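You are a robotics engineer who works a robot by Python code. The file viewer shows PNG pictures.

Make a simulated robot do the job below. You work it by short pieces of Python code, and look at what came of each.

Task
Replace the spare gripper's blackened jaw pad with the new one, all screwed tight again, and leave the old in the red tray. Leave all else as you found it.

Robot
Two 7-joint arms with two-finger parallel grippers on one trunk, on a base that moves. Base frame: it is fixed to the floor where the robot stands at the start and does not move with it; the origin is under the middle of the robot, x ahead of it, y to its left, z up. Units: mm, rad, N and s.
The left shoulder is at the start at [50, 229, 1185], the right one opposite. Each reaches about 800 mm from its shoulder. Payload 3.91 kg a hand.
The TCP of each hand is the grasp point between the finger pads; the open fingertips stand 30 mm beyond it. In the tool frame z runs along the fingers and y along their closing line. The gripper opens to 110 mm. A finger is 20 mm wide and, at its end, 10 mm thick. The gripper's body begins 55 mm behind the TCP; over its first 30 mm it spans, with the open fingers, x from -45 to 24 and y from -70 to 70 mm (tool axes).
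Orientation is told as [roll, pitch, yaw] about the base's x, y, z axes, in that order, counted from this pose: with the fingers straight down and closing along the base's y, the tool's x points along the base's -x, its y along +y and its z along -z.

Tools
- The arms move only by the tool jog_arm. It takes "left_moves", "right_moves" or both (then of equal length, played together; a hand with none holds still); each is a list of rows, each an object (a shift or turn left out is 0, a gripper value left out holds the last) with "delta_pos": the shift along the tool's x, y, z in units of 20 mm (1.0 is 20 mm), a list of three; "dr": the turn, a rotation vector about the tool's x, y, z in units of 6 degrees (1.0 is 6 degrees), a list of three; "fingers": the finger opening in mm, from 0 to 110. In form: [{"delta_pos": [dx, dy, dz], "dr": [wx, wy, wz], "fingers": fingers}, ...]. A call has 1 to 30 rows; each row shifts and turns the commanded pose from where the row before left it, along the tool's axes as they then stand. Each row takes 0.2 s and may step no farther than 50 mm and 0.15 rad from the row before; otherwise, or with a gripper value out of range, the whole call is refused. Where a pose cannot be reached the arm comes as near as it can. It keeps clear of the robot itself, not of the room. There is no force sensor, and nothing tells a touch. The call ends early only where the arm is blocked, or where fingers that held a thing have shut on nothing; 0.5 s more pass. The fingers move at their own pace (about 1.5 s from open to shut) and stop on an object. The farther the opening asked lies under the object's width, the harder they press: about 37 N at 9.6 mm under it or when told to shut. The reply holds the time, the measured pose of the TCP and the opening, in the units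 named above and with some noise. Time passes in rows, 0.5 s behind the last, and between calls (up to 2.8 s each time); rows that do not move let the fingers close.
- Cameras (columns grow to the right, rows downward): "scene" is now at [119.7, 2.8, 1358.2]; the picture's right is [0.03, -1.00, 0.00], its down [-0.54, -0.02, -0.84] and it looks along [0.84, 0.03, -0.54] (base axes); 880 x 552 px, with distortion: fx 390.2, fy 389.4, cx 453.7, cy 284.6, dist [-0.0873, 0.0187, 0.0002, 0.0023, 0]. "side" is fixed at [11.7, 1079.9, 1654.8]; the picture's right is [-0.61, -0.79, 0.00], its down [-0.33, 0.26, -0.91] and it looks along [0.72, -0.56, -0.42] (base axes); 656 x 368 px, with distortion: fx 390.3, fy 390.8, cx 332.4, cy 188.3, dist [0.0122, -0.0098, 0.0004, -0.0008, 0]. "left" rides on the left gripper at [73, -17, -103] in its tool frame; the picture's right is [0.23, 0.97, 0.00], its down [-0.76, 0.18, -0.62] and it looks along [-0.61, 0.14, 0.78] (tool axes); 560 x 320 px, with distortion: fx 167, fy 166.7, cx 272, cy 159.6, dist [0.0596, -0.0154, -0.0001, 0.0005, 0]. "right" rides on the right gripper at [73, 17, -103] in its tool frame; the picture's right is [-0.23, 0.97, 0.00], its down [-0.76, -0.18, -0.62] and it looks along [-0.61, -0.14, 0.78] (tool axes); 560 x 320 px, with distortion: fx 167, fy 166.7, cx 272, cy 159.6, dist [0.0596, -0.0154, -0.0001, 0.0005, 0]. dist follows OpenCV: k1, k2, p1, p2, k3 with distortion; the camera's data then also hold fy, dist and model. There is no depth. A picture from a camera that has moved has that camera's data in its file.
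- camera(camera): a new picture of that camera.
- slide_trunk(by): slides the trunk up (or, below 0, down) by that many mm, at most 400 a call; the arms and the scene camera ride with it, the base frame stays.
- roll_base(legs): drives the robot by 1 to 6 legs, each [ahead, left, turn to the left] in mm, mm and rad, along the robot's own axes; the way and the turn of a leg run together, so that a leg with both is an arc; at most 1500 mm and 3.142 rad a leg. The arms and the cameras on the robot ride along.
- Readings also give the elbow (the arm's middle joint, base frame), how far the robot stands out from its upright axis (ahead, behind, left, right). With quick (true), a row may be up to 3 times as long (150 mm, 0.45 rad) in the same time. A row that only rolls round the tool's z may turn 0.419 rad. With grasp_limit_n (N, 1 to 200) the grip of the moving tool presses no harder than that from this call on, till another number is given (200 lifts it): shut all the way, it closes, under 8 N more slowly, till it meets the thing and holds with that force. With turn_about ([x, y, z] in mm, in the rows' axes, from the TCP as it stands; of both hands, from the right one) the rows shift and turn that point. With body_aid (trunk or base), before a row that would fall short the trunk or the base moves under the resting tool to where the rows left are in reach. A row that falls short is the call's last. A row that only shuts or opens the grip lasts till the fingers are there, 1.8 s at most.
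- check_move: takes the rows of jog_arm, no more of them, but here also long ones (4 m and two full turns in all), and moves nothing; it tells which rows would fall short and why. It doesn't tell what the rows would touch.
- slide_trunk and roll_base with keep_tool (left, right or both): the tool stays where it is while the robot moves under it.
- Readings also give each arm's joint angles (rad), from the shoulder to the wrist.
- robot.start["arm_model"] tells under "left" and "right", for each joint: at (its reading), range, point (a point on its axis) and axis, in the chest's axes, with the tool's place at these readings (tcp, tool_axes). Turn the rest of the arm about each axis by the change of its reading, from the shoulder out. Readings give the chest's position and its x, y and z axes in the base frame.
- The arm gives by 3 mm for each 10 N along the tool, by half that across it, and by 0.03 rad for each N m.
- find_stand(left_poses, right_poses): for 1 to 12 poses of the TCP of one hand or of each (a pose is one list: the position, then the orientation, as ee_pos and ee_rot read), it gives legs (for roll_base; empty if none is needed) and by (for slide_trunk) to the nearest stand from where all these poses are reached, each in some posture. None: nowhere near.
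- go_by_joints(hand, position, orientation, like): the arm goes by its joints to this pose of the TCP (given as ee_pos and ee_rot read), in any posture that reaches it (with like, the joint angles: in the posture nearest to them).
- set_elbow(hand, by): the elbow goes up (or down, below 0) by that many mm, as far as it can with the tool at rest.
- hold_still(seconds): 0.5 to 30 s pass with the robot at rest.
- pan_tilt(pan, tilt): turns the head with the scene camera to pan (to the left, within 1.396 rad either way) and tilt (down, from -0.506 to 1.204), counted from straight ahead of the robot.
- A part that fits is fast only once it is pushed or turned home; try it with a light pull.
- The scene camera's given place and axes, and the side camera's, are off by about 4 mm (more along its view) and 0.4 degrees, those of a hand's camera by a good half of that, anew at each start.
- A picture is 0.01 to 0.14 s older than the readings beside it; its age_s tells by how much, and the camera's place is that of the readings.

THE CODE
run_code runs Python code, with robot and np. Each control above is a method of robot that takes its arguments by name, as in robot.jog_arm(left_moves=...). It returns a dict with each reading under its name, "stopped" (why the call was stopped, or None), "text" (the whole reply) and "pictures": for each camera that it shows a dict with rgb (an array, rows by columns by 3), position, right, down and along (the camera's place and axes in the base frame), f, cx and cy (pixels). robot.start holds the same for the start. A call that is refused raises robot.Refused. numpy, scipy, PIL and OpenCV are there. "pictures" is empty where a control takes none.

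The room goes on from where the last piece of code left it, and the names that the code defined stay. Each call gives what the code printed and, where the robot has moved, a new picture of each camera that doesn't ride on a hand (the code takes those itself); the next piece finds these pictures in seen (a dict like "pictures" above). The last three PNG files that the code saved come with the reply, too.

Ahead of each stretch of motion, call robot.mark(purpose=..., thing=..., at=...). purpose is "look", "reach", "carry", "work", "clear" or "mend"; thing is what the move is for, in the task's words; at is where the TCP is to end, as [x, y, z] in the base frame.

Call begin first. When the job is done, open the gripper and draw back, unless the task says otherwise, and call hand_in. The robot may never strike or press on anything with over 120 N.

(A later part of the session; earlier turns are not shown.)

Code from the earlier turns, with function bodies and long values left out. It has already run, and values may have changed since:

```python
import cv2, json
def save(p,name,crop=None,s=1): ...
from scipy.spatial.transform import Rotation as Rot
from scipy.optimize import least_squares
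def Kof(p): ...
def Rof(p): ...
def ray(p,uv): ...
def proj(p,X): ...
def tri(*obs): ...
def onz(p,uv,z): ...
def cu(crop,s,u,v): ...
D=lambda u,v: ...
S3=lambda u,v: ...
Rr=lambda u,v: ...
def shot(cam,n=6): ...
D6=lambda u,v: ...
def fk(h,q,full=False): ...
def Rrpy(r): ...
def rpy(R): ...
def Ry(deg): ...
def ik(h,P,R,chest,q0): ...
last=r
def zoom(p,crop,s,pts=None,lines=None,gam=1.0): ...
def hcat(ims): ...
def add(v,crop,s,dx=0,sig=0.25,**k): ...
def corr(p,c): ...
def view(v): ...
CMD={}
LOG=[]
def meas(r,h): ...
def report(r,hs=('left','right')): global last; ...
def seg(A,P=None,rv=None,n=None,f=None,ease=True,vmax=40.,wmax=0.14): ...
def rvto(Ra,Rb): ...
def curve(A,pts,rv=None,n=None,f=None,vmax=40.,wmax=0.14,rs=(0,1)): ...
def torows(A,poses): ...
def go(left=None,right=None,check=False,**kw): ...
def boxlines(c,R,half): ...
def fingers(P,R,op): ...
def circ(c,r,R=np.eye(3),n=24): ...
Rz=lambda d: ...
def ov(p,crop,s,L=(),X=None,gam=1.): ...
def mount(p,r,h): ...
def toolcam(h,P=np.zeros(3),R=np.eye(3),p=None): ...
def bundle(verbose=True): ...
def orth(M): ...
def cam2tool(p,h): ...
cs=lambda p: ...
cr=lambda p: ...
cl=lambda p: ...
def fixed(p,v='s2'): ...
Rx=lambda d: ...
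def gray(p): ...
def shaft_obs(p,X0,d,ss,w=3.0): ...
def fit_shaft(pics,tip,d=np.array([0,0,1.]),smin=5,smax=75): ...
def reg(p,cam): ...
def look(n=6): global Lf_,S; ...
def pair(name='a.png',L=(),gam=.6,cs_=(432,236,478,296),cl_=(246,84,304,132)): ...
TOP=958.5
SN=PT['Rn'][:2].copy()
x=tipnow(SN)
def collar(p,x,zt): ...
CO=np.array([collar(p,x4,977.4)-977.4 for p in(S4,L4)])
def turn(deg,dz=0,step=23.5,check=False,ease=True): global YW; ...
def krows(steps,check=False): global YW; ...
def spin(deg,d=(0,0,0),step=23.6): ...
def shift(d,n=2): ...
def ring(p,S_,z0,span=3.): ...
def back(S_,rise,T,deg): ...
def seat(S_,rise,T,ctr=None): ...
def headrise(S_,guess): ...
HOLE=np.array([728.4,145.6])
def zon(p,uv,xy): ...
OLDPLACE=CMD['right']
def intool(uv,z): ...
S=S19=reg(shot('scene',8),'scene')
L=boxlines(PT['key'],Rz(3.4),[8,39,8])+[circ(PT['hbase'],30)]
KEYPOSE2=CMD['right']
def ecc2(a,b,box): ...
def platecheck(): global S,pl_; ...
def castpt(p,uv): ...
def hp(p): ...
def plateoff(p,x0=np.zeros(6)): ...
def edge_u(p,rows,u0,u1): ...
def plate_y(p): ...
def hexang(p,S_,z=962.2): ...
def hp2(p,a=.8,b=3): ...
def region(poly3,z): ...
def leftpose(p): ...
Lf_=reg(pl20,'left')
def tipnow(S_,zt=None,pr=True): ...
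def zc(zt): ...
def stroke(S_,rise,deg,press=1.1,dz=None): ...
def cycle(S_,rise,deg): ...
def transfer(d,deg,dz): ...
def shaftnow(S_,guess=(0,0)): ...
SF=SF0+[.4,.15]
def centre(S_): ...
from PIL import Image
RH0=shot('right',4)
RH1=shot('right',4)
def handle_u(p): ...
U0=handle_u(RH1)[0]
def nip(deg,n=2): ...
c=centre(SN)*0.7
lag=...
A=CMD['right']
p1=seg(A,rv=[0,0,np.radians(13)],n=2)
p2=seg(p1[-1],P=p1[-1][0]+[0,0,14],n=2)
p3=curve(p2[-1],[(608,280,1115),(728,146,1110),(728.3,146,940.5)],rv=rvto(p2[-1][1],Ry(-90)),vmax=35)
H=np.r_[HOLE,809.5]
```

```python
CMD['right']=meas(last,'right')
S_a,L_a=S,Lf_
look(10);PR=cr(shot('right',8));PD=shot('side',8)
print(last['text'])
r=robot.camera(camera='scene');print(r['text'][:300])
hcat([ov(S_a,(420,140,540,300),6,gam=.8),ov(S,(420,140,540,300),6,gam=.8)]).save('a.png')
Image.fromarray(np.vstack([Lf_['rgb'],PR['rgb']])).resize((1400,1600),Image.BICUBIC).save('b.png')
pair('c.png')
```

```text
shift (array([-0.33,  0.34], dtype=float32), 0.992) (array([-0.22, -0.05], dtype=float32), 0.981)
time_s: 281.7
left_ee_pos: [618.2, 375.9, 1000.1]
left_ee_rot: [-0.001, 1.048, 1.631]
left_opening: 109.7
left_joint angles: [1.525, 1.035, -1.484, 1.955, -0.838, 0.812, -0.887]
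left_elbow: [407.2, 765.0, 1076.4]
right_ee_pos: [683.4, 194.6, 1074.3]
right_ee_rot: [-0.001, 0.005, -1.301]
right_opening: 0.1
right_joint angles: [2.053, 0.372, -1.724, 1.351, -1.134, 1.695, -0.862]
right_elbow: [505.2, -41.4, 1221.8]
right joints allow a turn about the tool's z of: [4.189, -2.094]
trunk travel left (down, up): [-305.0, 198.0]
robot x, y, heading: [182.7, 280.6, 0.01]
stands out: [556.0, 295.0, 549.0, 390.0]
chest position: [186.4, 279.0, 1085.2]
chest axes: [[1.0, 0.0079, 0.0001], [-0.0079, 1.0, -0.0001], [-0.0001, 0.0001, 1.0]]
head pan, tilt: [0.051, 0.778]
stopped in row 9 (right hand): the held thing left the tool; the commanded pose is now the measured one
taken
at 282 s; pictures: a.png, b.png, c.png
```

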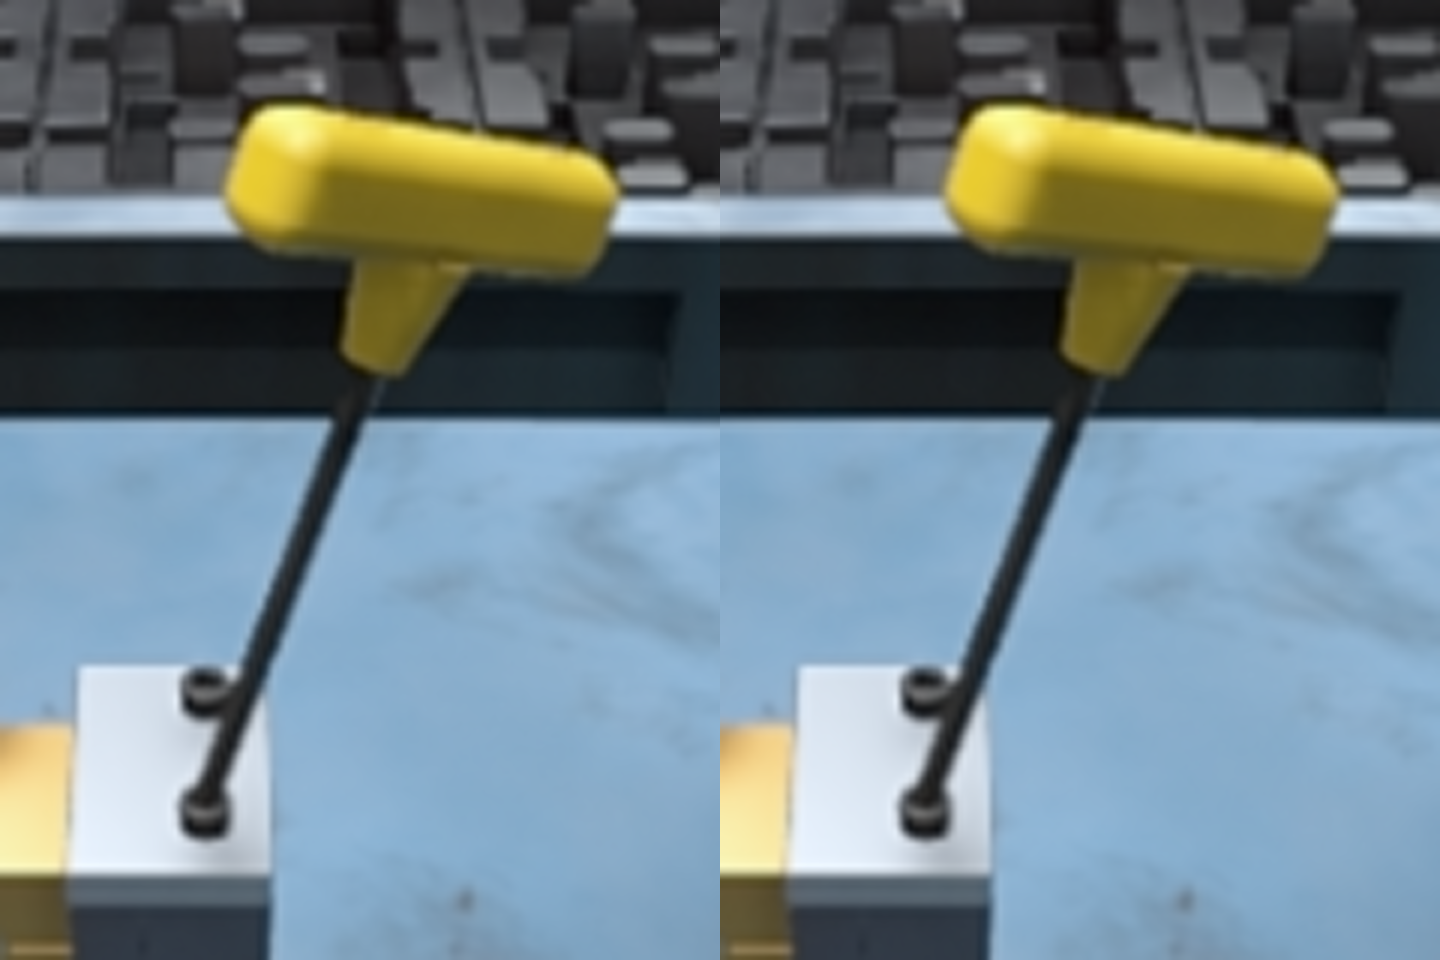

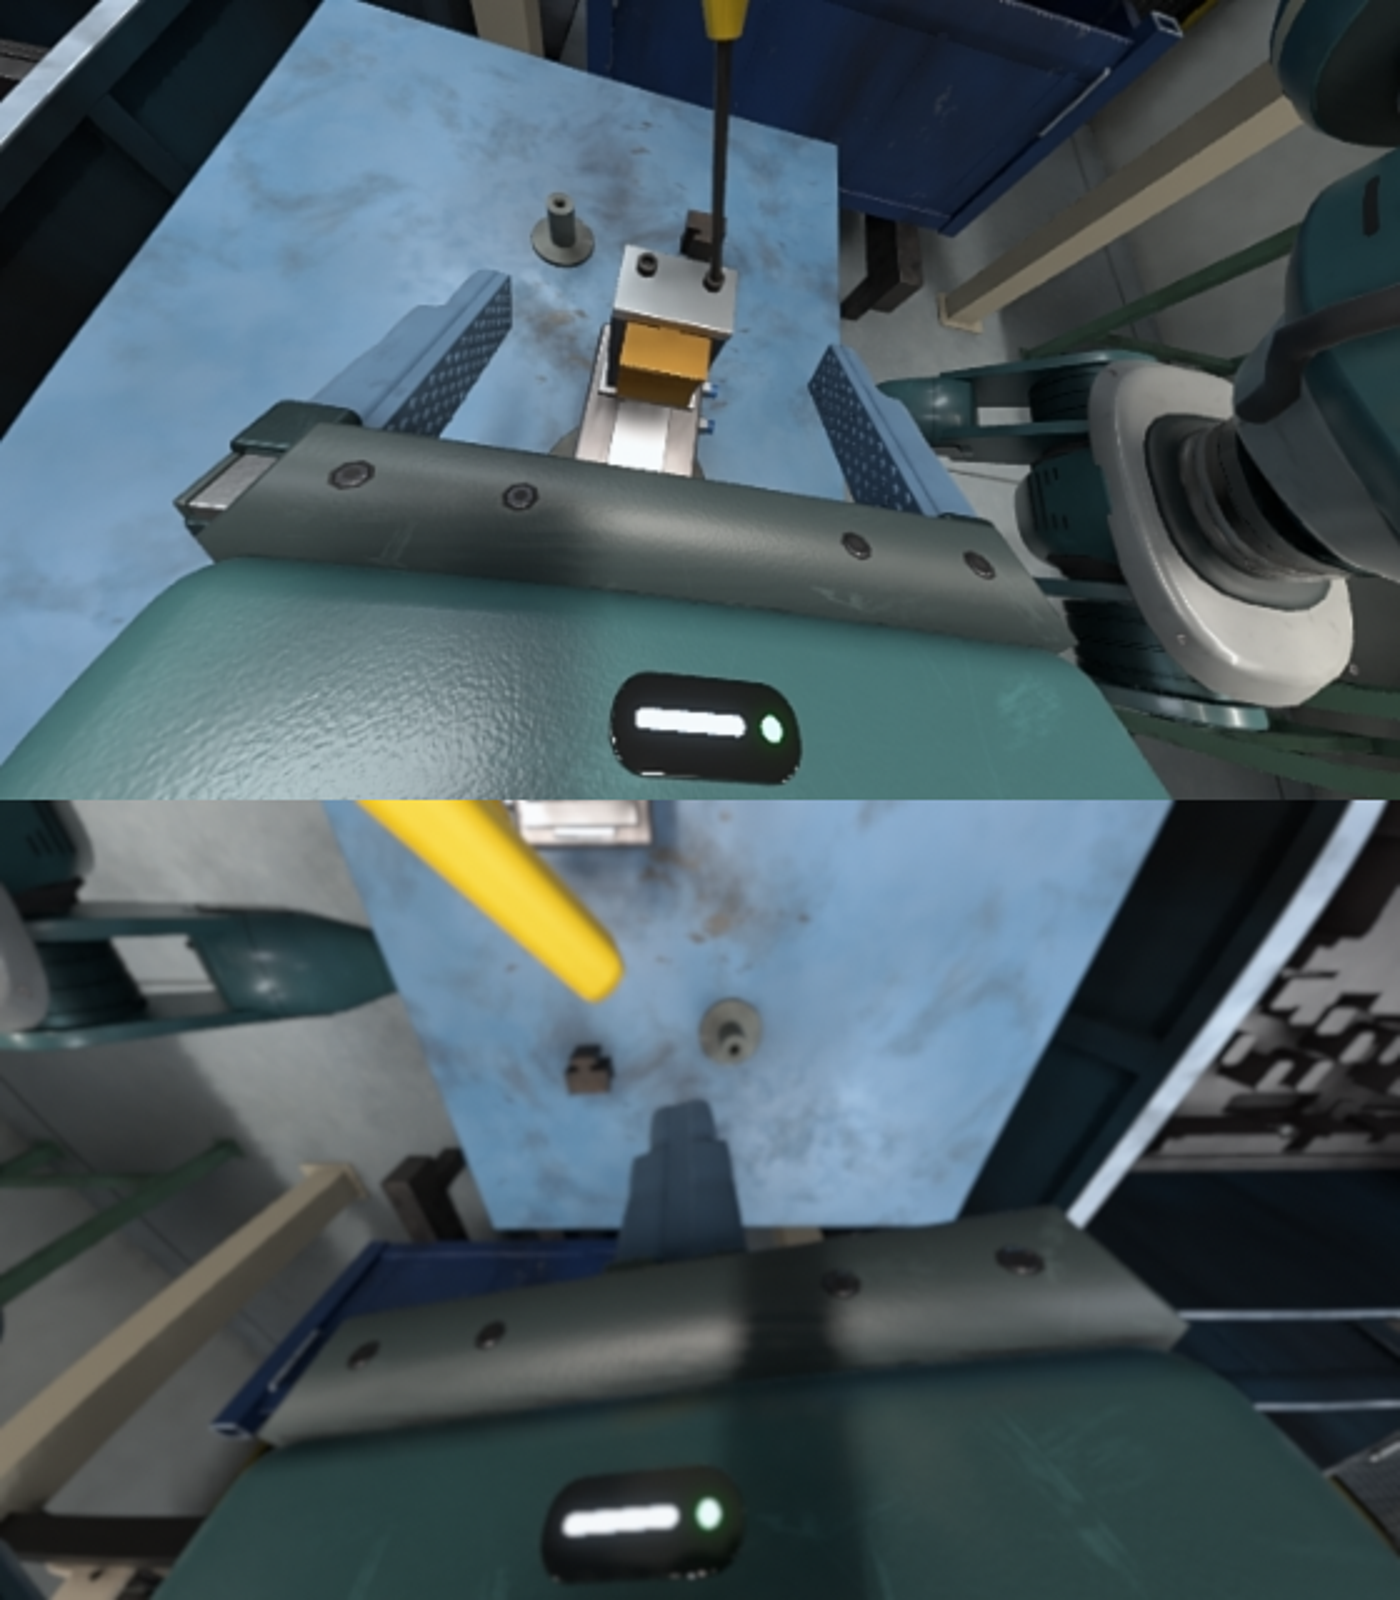

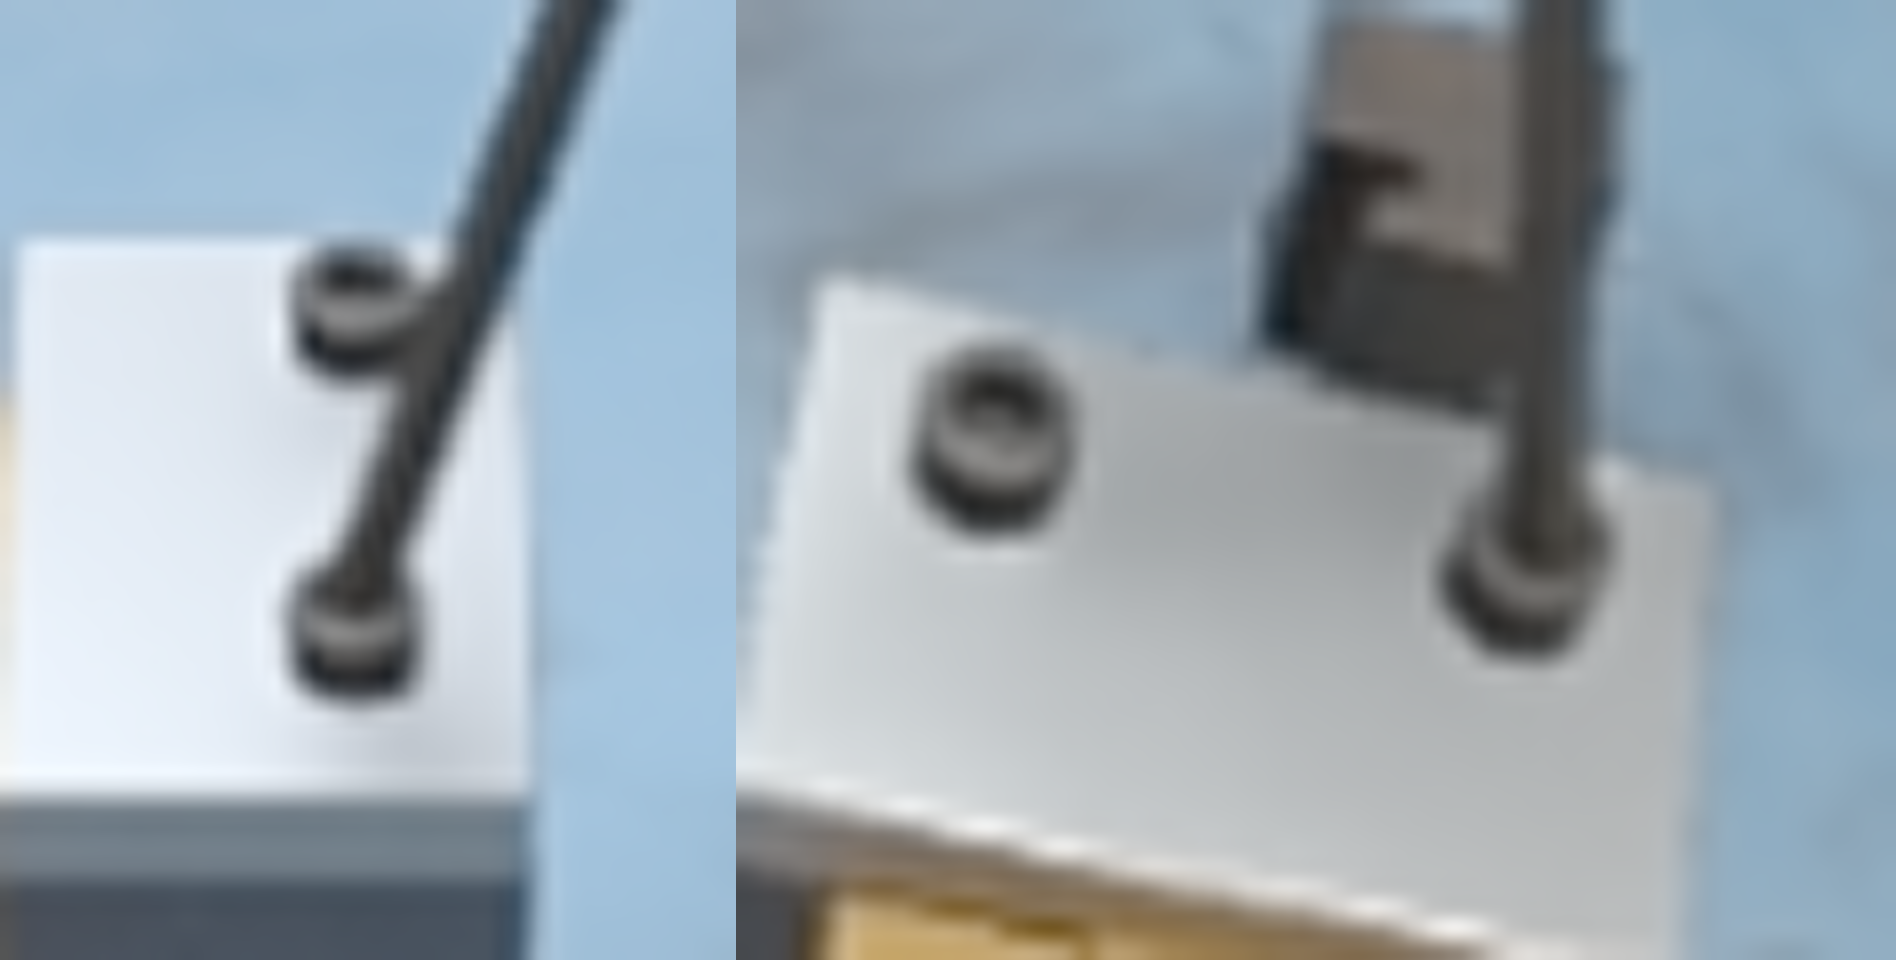

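```python
SC=cs(shot('scene',10))
X1,res=tri((S,np.array([420+372/6,140+366/6])),(Lf_,np.array([723/2.5,36/2.5])));print('collar',X1,res)
d0=(X1-np.r_[SN,TOP-1.5]);d0/=d0[2];print(d0)
x,a,b=fit_shaft([S,Lf_],np.r_[SN,TOP-1.5],d=d0,smin=10,smax=66);print(x,a,b)
ax=np.r_[x[2:],1];ax/=np.linalg.norm(ax);print('axis',ax,'tilt',np.degrees(np.arccos(ax[2])),'az',np.degrees(np.arctan2(ax[1],ax[0])),'CO',CO,'collar dist',np.linalg.norm(X1-np.r_[x[:2],TOP-1.5]))
def ymask(p,box):
    a=p['fl'][box[1]:box[3],box[0]:box[2]].astype(np.float32)
    y=((a[...,0]+a[...,1])/2-a[...,2])
    return cv2.resize(y,None,fx=6,fy=6,interpolation=cv2.INTER_CUBIC)
def ycont(p,box,th=35):
    m=(ymask(p,box)>th).astype(np.uint8);c=max(cv2.findContours(m,cv2.RETR_EXTERNAL,cv2.CHAIN_APPROX_NONE)[0],key=len)[:,0].astype(float)
    k=(c[:,0]>6)&(c[:,1]>6)&(c[:,0]<m.shape[1]-7)&(c[:,1]<m.shape[0]-7)
    return ((c[k]+.5)/6-.5+box[:2])[::5]
Cs=ycont(S,(450,150,530,210));Cr=ycont(PR,(130,0,260,90),60);Cl=ycont(Lf_,(275,0,305,25));Cd=ycont(PD,(408,220,432,248))
def sd_key(Q,hl,ht,hh,rr,hc,r0,r1,co):
    q=np.abs(Q-[0,0,hc])-[hl-rr,ht-rr,hh-rr]
    b=np.linalg.norm(np.maximum(q,0),axis=-1)+np.minimum(q.max(-1),0)-rr
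    t=(Q[...,2]-co)/(hc-hh-co);rad=np.hypot(Q[...,0],Q[...,1])-(r0+(r1-r0)*np.clip(t,0,1));zz=np.maximum(co-Q[...,2],Q[...,2]-hc)
    c=np.hypot(np.maximum(rad,0),np.maximum(zz,0))+np.minimum(np.maximum(rad,zz),0)
    return np.minimum(b,c)
def keyframe(ax,psi):
    h=np.array([np.cos(psi),np.sin(psi),0]);h[2]=-(h[:2]@ax[:2])/ax[2];h/=np.linalg.norm(h);return np.c_[h,np.cross(ax,h),ax]
RAYS=[]
for p,C in((S,Cs),(PR,Cr),(Lf_,Cl)):
    o=np.array([ray(p,c)[0] for c in C]);d=np.array([ray(p,c)[1] for c in C]);RAYS.append((o,d/np.linalg.norm(d,axis=1)[:,None]))
P0=np.r_[x[:2],TOP-1.5]
def fres(v):
    K=keyframe(ax,v[1]);tip=P0+ax*v[0];out=[]
    for i,(o,d) in enumerate(RAYS):
        if i==1: o=o+v[9:12]
        t0=((tip+ax*105-o)*d).sum(1);t=t0[:,None]+np.arange(-50,50,.5)
        Q=(o[:,None]+d[:,None]*t[...,None]-tip)@K
        out.append(sd_key(Q,*v[2:9],CO).min(1))
    return np.r_[np.concatenate(out),v[9:12]*.5]
s=least_squares(fres,[0,np.radians(-50),40,9,11,5,112,5,8,0,0,0],loss='soft_l1',f_scale=.4,diff_step=None,x_scale=[1,.02]+[1]*10)
print(s.x.round(2),np.degrees(s.x[1]),np.std(s.fun));KV=s.x
K=keyframe(ax,KV[1]);TIP=P0+ax*KV[0];HC=TIP+ax*KV[6];print('tip',TIP,'handle centre',HC);print(K)
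L=boxlines(HC,K,KV[2:5])+[np.array([TIP,HC])]
hcat([ov(S,(420,140,540,300),5,L),ov(PR,(130,0,290,160),5,L),ov(PD,(395,215,445,275),12,L)]).save('a.png')
```

```text
collar [ 626.535  273.243 1033.165] [array([ 0.38, -0.75]), array([0.18, 1.36])]
[ 0.297 -0.335  1.   ]
[603.291 299.482   0.307  -0.331] [(53, 4.7), (42, 4.9)] 0.191
axis [ 0.28  -0.302  0.912] tilt 24.28558612410224 az -47.18335043149765 CO [81.   82.25] collar dist 83.84396366870328
Traceback (most recent call last):
  File "code96", line 35, in <module>
    s=least_squares(fres,[0,np.radians(-50),40,9,11,5,112,5,8,0,0,0],loss='soft_l1',f_scale=.4,diff_step=None,x_scale=[1,.02]+[1]*10)
  File "code96", line 33, in fres
    out.append(sd_key(Q,*v[2:9],CO).min(1))
               ~~~~~~^^^^^^^^^^^^^^
  File "code96", line 18, in sd_key
    t=(Q[...,2]-co)/(hc-hh-co);rad=np.hypot(Q[...,0],Q[...,1])-(r0+(r1-r0)*np.clip(t,0,1));zz=np.maximum(co-Q[...,2],Q[...,2]-hc)
       ~~~~~~~~^~~
ValueError: operands could not be broadcast together with shapes (216,200) (2,)
at 282 s; pictures: none, as the robot has not moved
```

```python
def fres(v):
    K=keyframe(ax,v[1]);tip=P0+ax*v[0];out=[]
    for i,(o,d) in enumerate(RAYS):
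        if i==1: o=o+v[9:12]
        t0=((tip+ax*105-o)*d).sum(1);t=t0[:,None]+np.arange(-50,50,.5)
        Q=(o[:,None]+d[:,None]*t[...,None]-tip)@K
        out.append(sd_key(Q,*v[2:9],82.5).min(1))
    return np.r_[np.concatenate(out),v[9:12]*.5]
s=least_squares(fres,[0,np.radians(-50),40,9,11,5,112,5,8,0,0,0],loss='soft_l1',f_scale=.4,x_scale=[1,.02]+[1]*10)
print(s.x.round(2),np.degrees(s.x[1]),np.std(s.fun));KV=s.x
K=keyframe(ax,KV[1]);TIP=P0+ax*KV[0];HC=TIP+ax*KV[6];print('tip',TIP,'handle centre',HC);print(K)
L=boxlines(HC,K,KV[2:5])+[np.array([TIP,HC])]
hcat([ov(S,(420,140,540,300),5,L),ov(PR,(130,0,290,160),5,L),ov(PD,(395,215,445,275),12,L)]).save('a.png')
```

```text
[  2.01  -0.82  41.16   7.43   9.97   6.81 110.29   4.49   8.53   1.26  -1.7    1.08] -47.18651141648702 0.27906173918793914
tip [603.854 298.874 958.835] handle centre [ 634.684  265.6   1059.367]
[[ 0.619  0.734  0.28 ]
 [-0.669  0.68  -0.302]
 [-0.411 -0.     0.912]]
at 282 s; pictures: a.png
```

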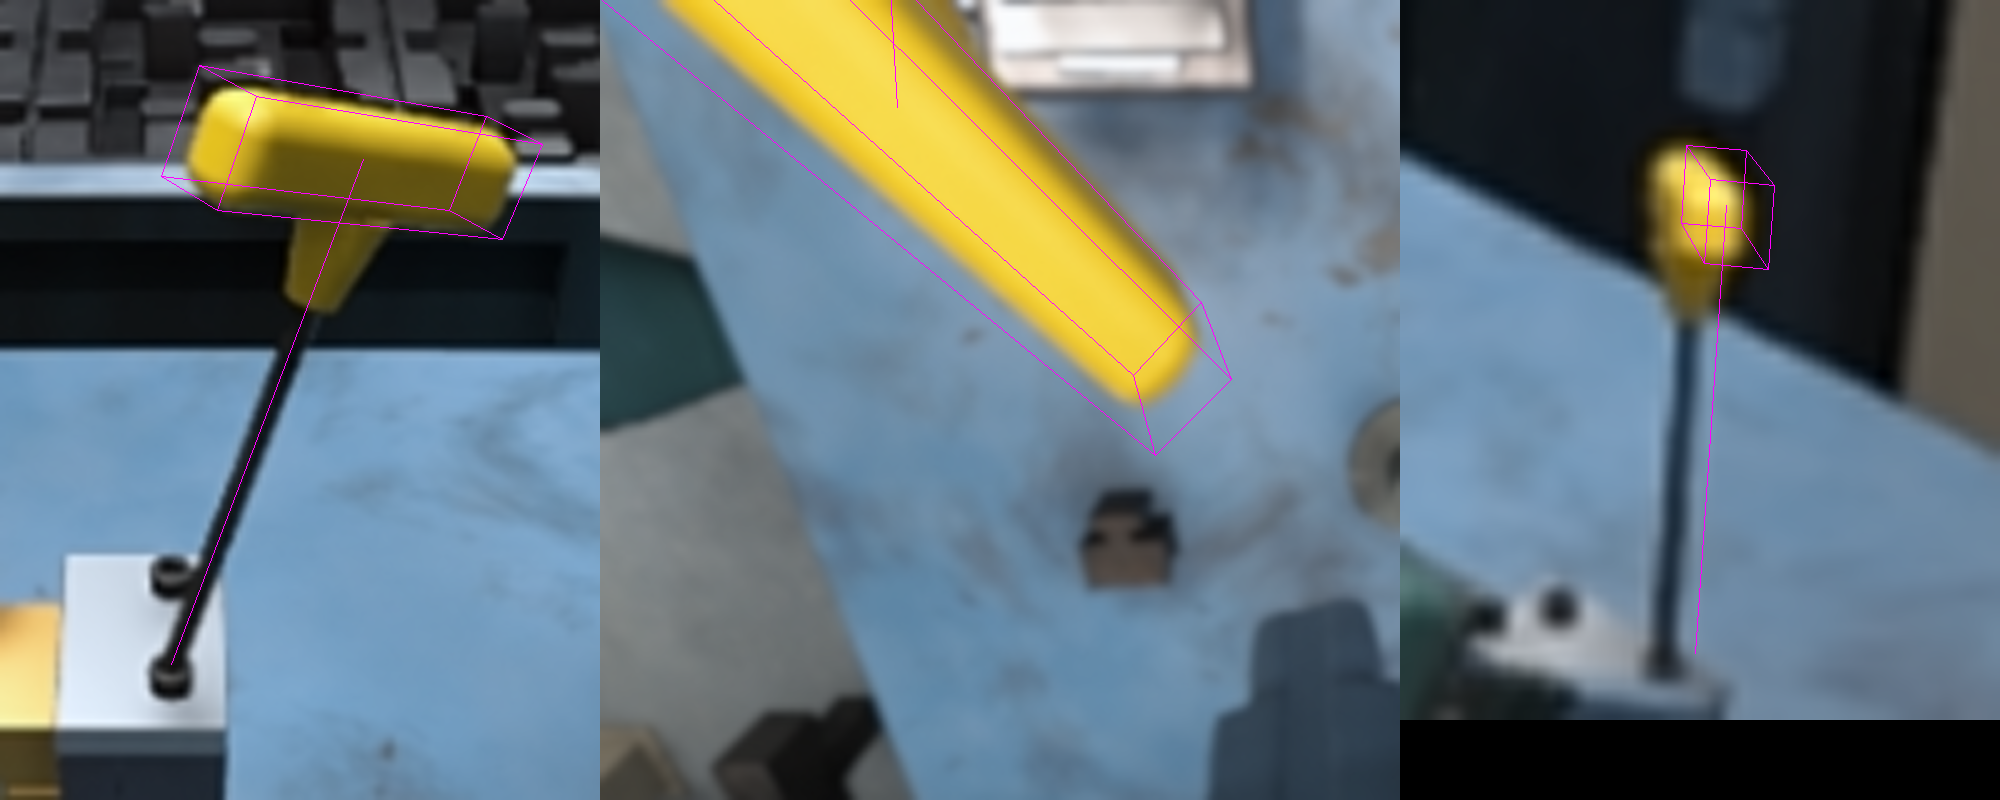

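```python
RG=np.c_[-K[:,0],K[:,1],-K[:,2]];PG=HC+13*ax;print(PG,rpy(RG),np.linalg.det(RG))
A=CMD['right']
pre=PG+38*ax
p1=curve(A,[A[0]+[0,0,45],pre+22*ax,pre],rv=rvto(A[1],RG),f=50,vmax=25,wmax=.12)
p2=seg(p1[-1],P=PG,n=3)
go(right=p1+p2,check=True)
for q in p1:
    pts=np.vstack(fingers(q[0],q[1],50)+fingers(q[0],q[1],10));print(q[0].round(0),round(sd_key((pts-TIP)@K,*KV[2:9],82.5).min(),1))
```

```text
[ 638.318  261.678 1071.217] [-0.     0.424 -0.824] 0.9999999999999999
10 every row is in reach
[ 683.  195. 1082.] 34.5
[ 680.  200. 1097.] 32.9
[ 675.  209. 1108.] 32.6
[ 668.  221. 1115.] 32.5
[ 660.  234. 1117.] 28.2
[ 652.  246. 1112.] 18.4
[ 649.  250. 1106.] 11.6
at 282 s; pictures: scene, side
```

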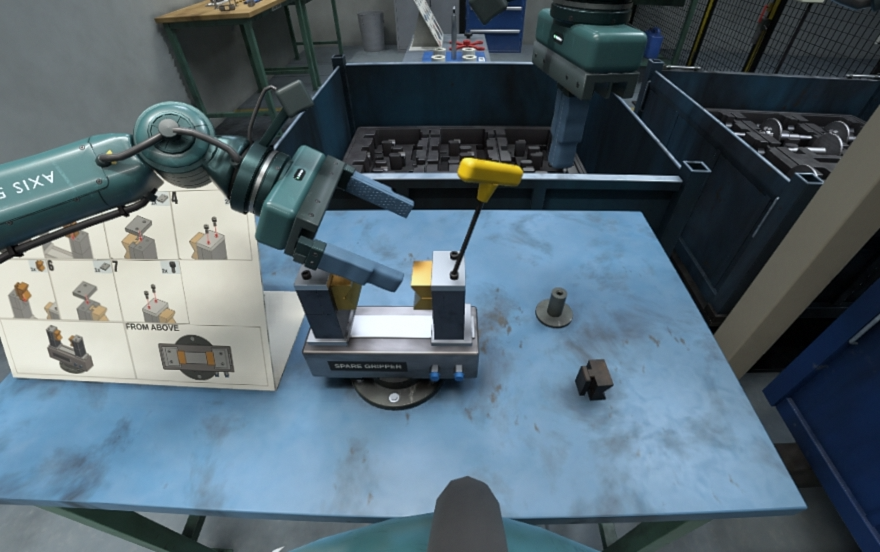

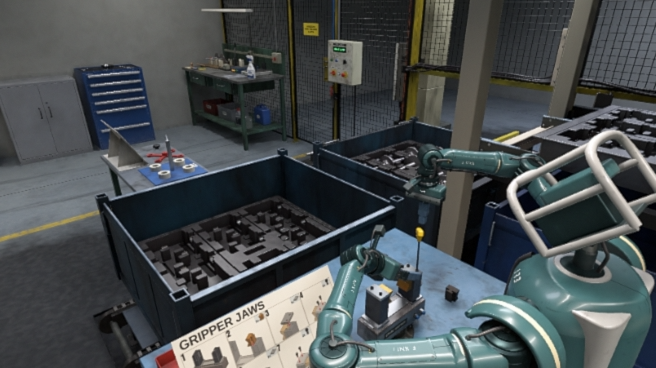

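```python
robot.mark(purpose='mend',thing='hex key left leaning in the near screw (grip it again)',at=[float(v) for v in PG])
go(right=p1+p2)
PR2=cr(shot('right',4));look(4)
print('handle',handle_u(PR2)[0]-U0)
L=boxlines(HC,K,KV[2:5])+[np.array([TIP,HC])]
hcat([ov(S,(420,110,560,300),4,L),ov(PR2,(200,60,360,212),5,L),ov(RH0,(200,60,360,212),5)]).save('a.png')
```

```text
t=284.2 right cmd [ 638.32  261.68 1071.22] yaw -47.2 err [-0.7  1.5  0.9] [-1. -2. -3.] open 50.3 q [ 1.871  0.346 -1.508  1.332 -0.923  1.658 -1.223] chest z 1085.1
shift (array([0.02, 0.15], dtype=float32), 0.997) (array([-0.29, -0.18], dtype=float32), 0.987)
handle -1.1974944544453479
at 284 s; pictures: scene, side
```

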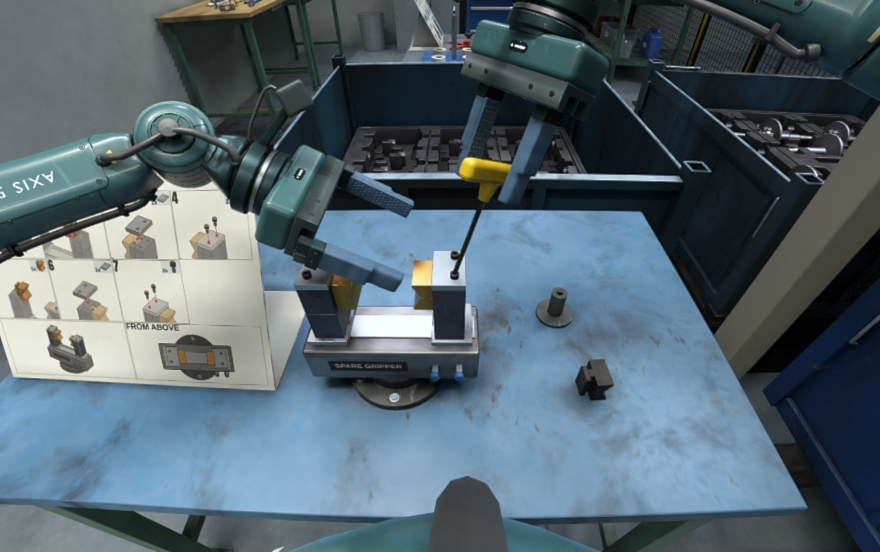

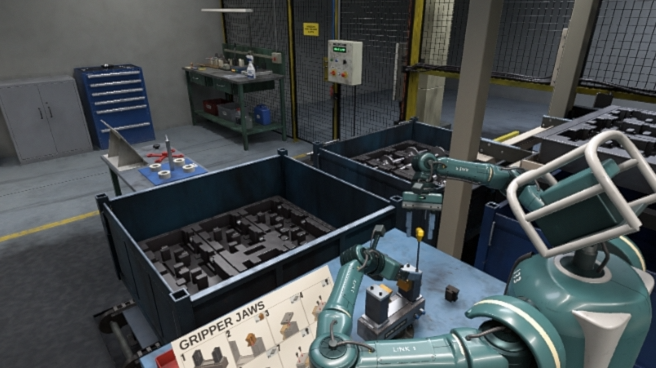

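```python
def rowc(p,v0,v1):
    a=p['fl'][v0:v1,240:310];m=np.clip(((a[...,0]+a[...,1])/2-a[...,2]-40)/40,0,1);return round(float((m.sum(0)@np.arange(240,310))/m.sum()),2),round(float(m.sum()/(v1-v0)),1)
for v in((94,104),(110,120),(125,135),(160,168),(170,177)): print(v,rowc(PR2,*v),rowc(RH1,*v),rowc(RH0,*v))
hcat([ov(S,(420,110,560,300),4,L),ov(PR2,(200,60,360,212),5,L),ov(RH1,(200,60,360,212),5)]).save('d.png')
```

```text
(94, 104) (262.83, 19.9) (260.55, 27.5) (273.75, 30.3)
(110, 120) (264.79, 23.0) (266.45, 22.9) (269.71, 23.4)
(125, 135) (269.13, 21.4) (269.98, 21.1) (269.76, 19.3)
(160, 168) (278.23, 17.3) (278.41, 11.6) (278.55, 14.6)
(170, 177) (281.04, 16.8) (280.24, 12.1) (280.7, 13.7)
at 284 s; pictures: none, as the robot has not moved
```

```python
import os,time
print(os.getcwd(), [(f,os.path.getsize(f),round(time.time()-os.path.getmtime(f))) for f in os.listdir('.') if f.endswith('.png')], Image.open('d.png').size)
Image.open('d.png').resize((1728,608)).save('e.png')
```

```text
/workdir/runs/start0 [('r.png', 357914, 1464), ('a.png', 981551, 17), ('c.png', 567561, 88), ('s.png', 850178, 2729), ('d2.png', 652139, 2845), ('s2.png', 295553, 2729), ('d.png', 961475, 7), ('l.png', 822220, 1674), ('b.png', 1300643, 89)] (2160, 760)
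at 284 s; pictures: e.png
```

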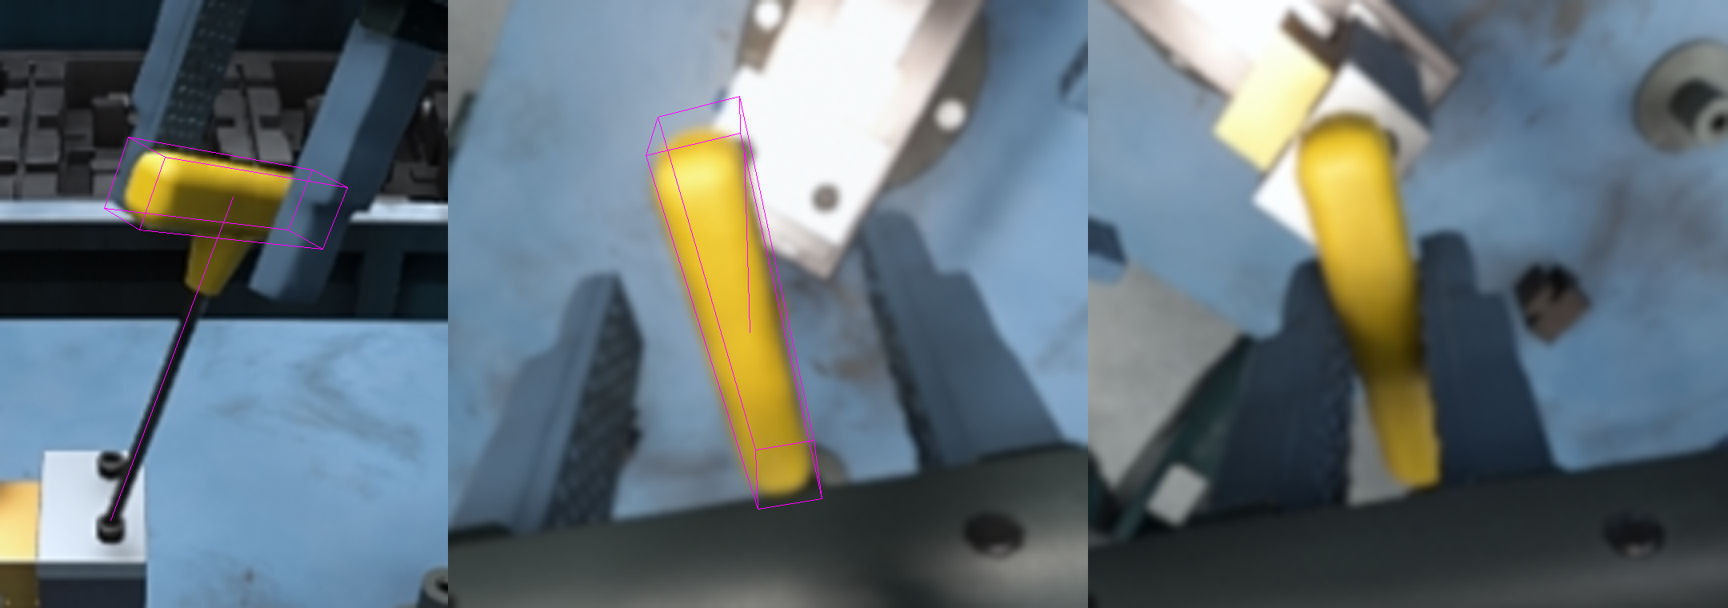

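```python
A=CMD['right']
go(right=[(A[0],A[1],0)])
PR2=cr(shot('right',4));look(6)
print('handle',handle_u(PR2)[0]-U0)
x,a,b=fit_shaft([S,Lf_],np.r_[SN,TOP-1.5],d=d0,smin=10,smax=60);print(x,a,b)
hcat([ov(S,(420,110,560,300),4,L),ov(PR2,(200,60,360,212),5)]).save('a.png');pair('b.png')
```

```text
t=285.1 right cmd [ 638.32  261.68 1071.22] yaw -47.2 err [-0.6  1.5  0.8] [-0. -1. -3.] open 16.1 q [ 1.871  0.346 -1.508  1.332 -0.923  1.658 -1.223] chest z 1085.1
shift (array([-0.01,  0.14], dtype=float32), 0.997) (array([-0.28, -0.13], dtype=float32), 0.986)
handle 0.3862706143620471
[603.455 299.363   0.321  -0.336] [(43, 4.68), (34, 4.98)] 0.099
at 285 s; pictures: scene, side, a.png, b.png
```

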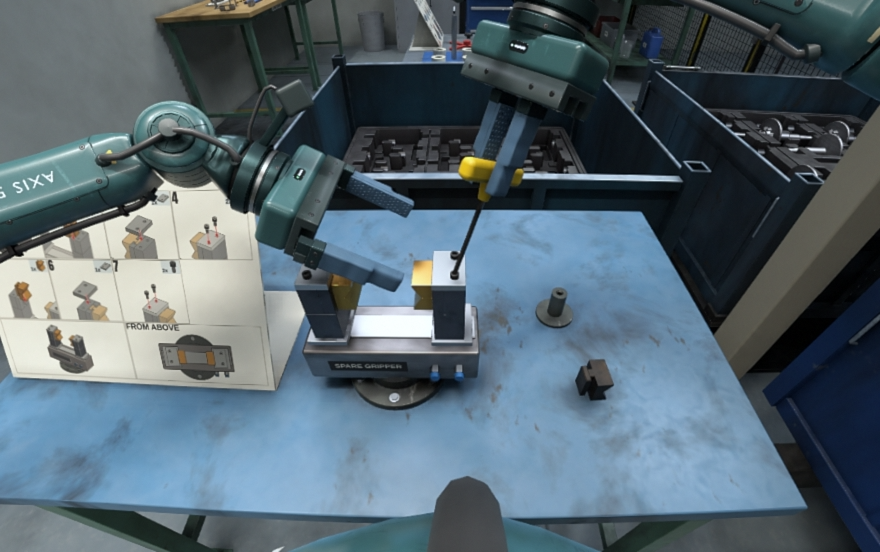

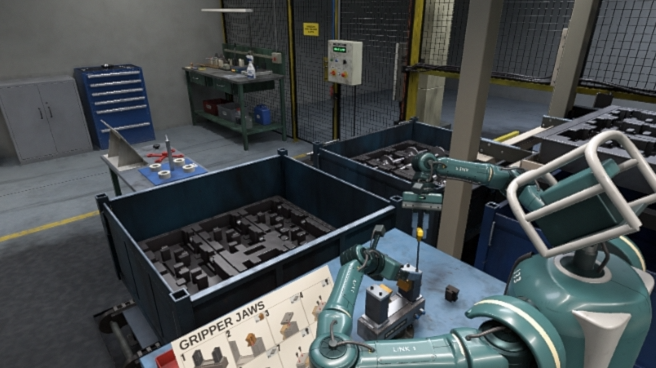

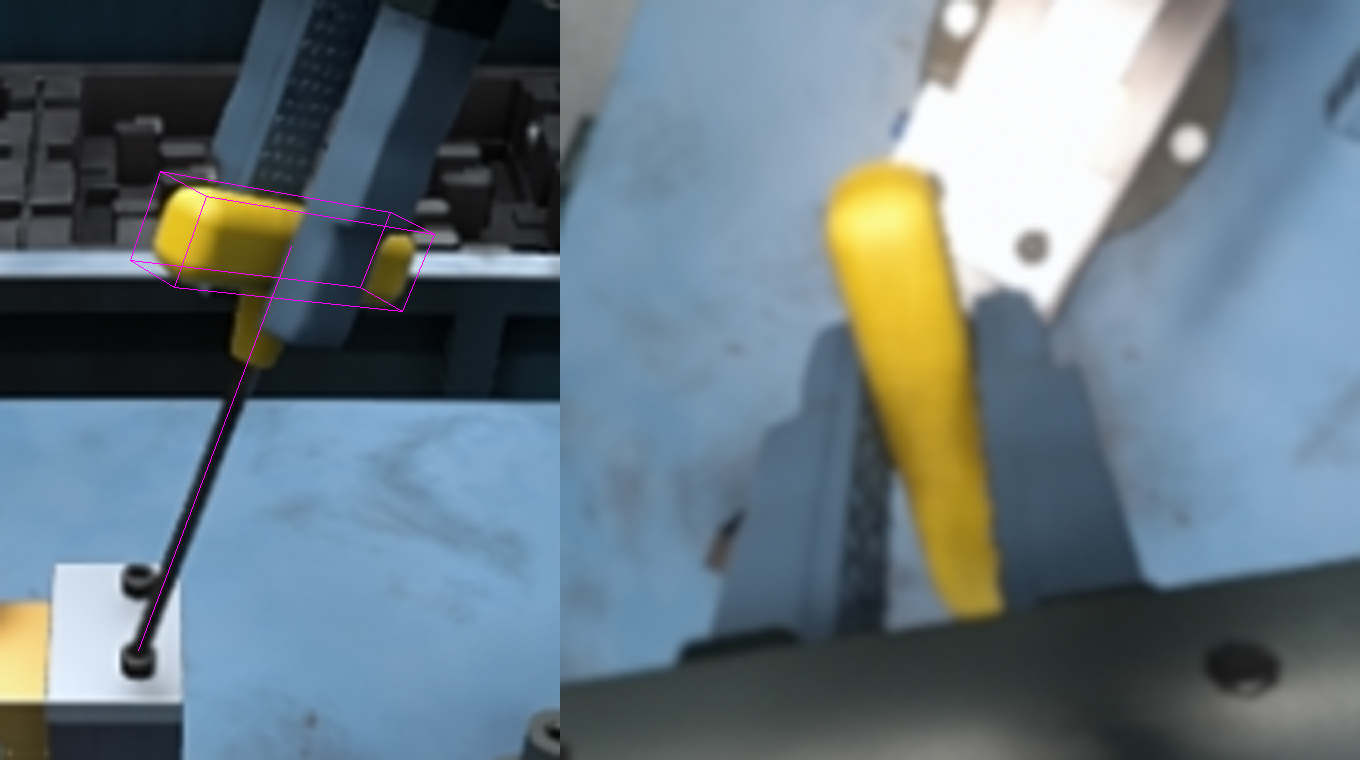

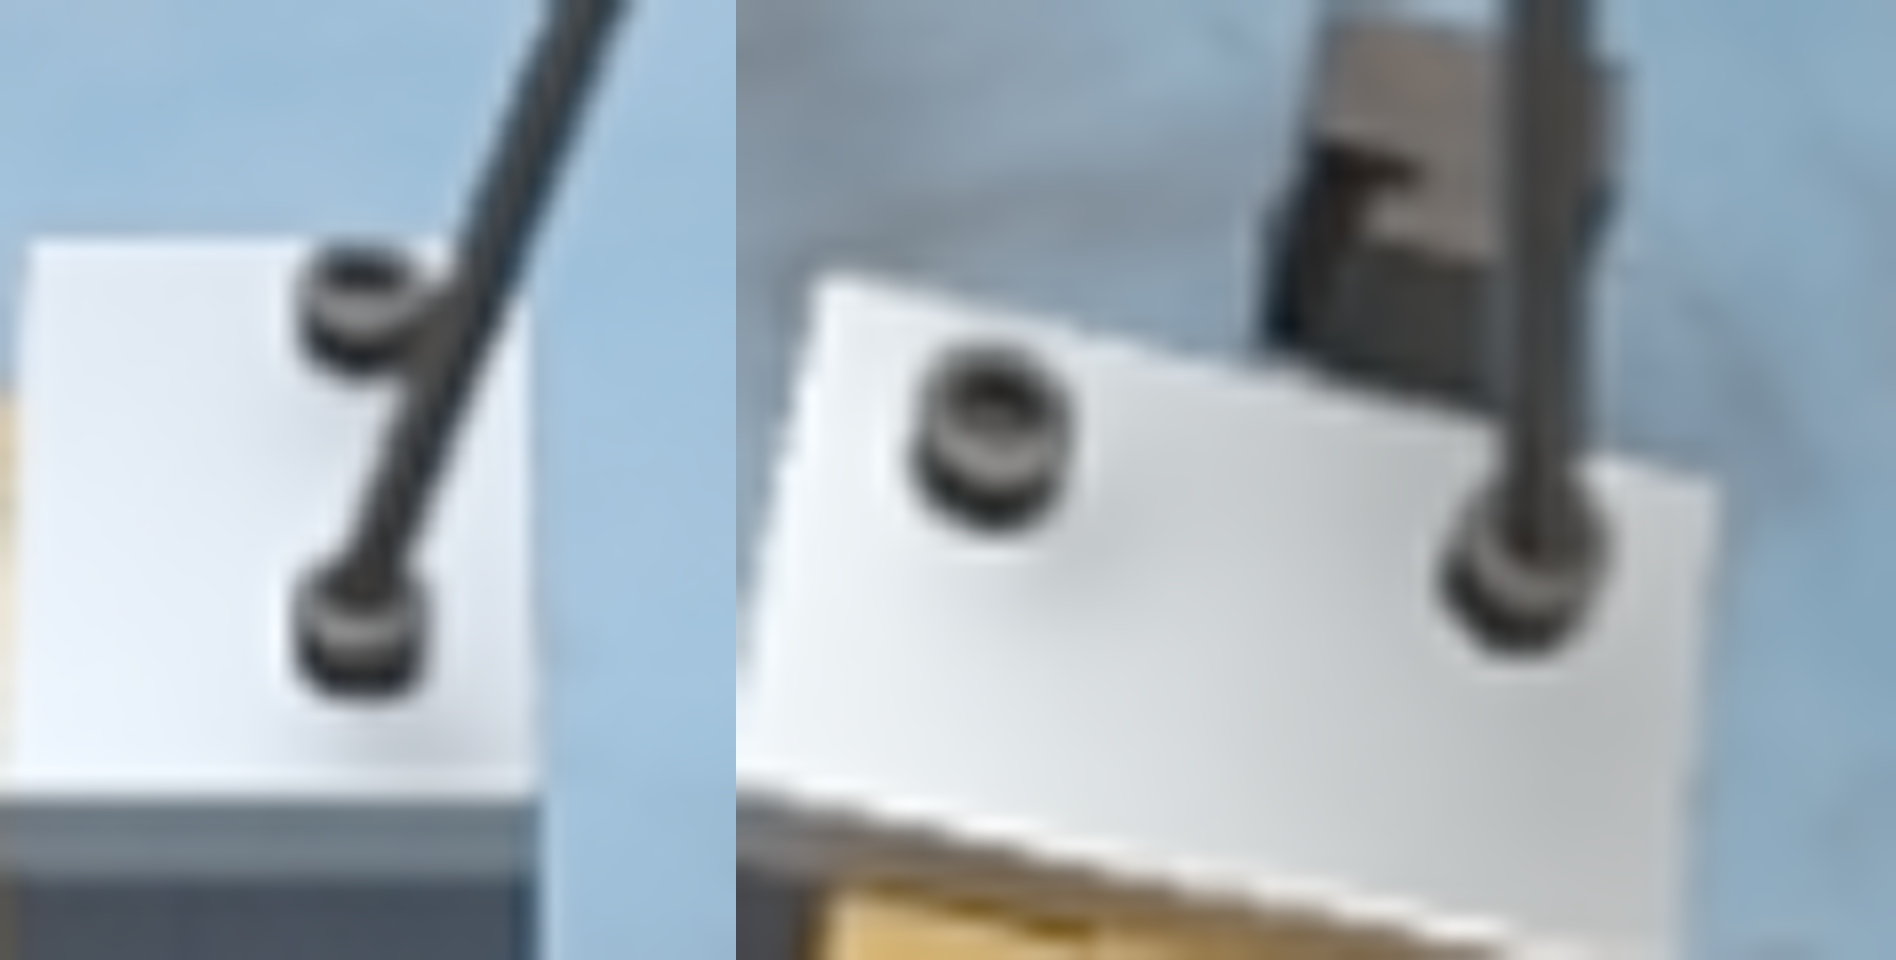

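```python
A=CMD['right'];piv=np.r_[x[:2],TOP-1.5]
rv=rvto(A[1],Ry(-47.2));print(np.degrees(np.linalg.norm(rv)))
w=np.array([.5,1,1,1,1,.5]);ss=np.cumsum(w)/w.sum()
p1=[]
for t in ss:
    M=Rot.from_rotvec(rv*t).as_matrix();p1.append((piv+M@(A[0]-piv)+[0,0,1.0*t],M@A[1],None))
p2=seg(p1[-1],P=p1[-1][0]+[0,0,7],n=3)
go(right=p1+p2);YW=-47.2
look(8);T,tl=shaftnow(SN);PR2=cr(shot('right',4))
hcat([ov(S,(400,110,540,300),4),ov(PR2,(200,60,360,212),5)]).save('a.png');pair('b.png')
```

```text
24.285589968350894
t=287.2 right cmd [ 603.3   299.47 1090.22] yaw -47.2 err [ 0.7  0.1 -0.6] [ 2.  3. -3.] open 16.1 q [ 2.086  0.173 -1.606  1.442 -1.068  1.686 -1.016] chest z 1084.7
shift (array([-0.05, -0.08], dtype=float32), 0.998) (array([-0.42, -0.2 ], dtype=float32), 0.983)
tip-screw [-0.41  0.51] z-TOP [5.07 6.27] tilt [ 28. -16.] tip-cmd [   0.18   -0.17 -126.05] [(50, 4.9), (52, 5.08)] 0.111
at 287 s; pictures: scene, side, a.png, b.png
```

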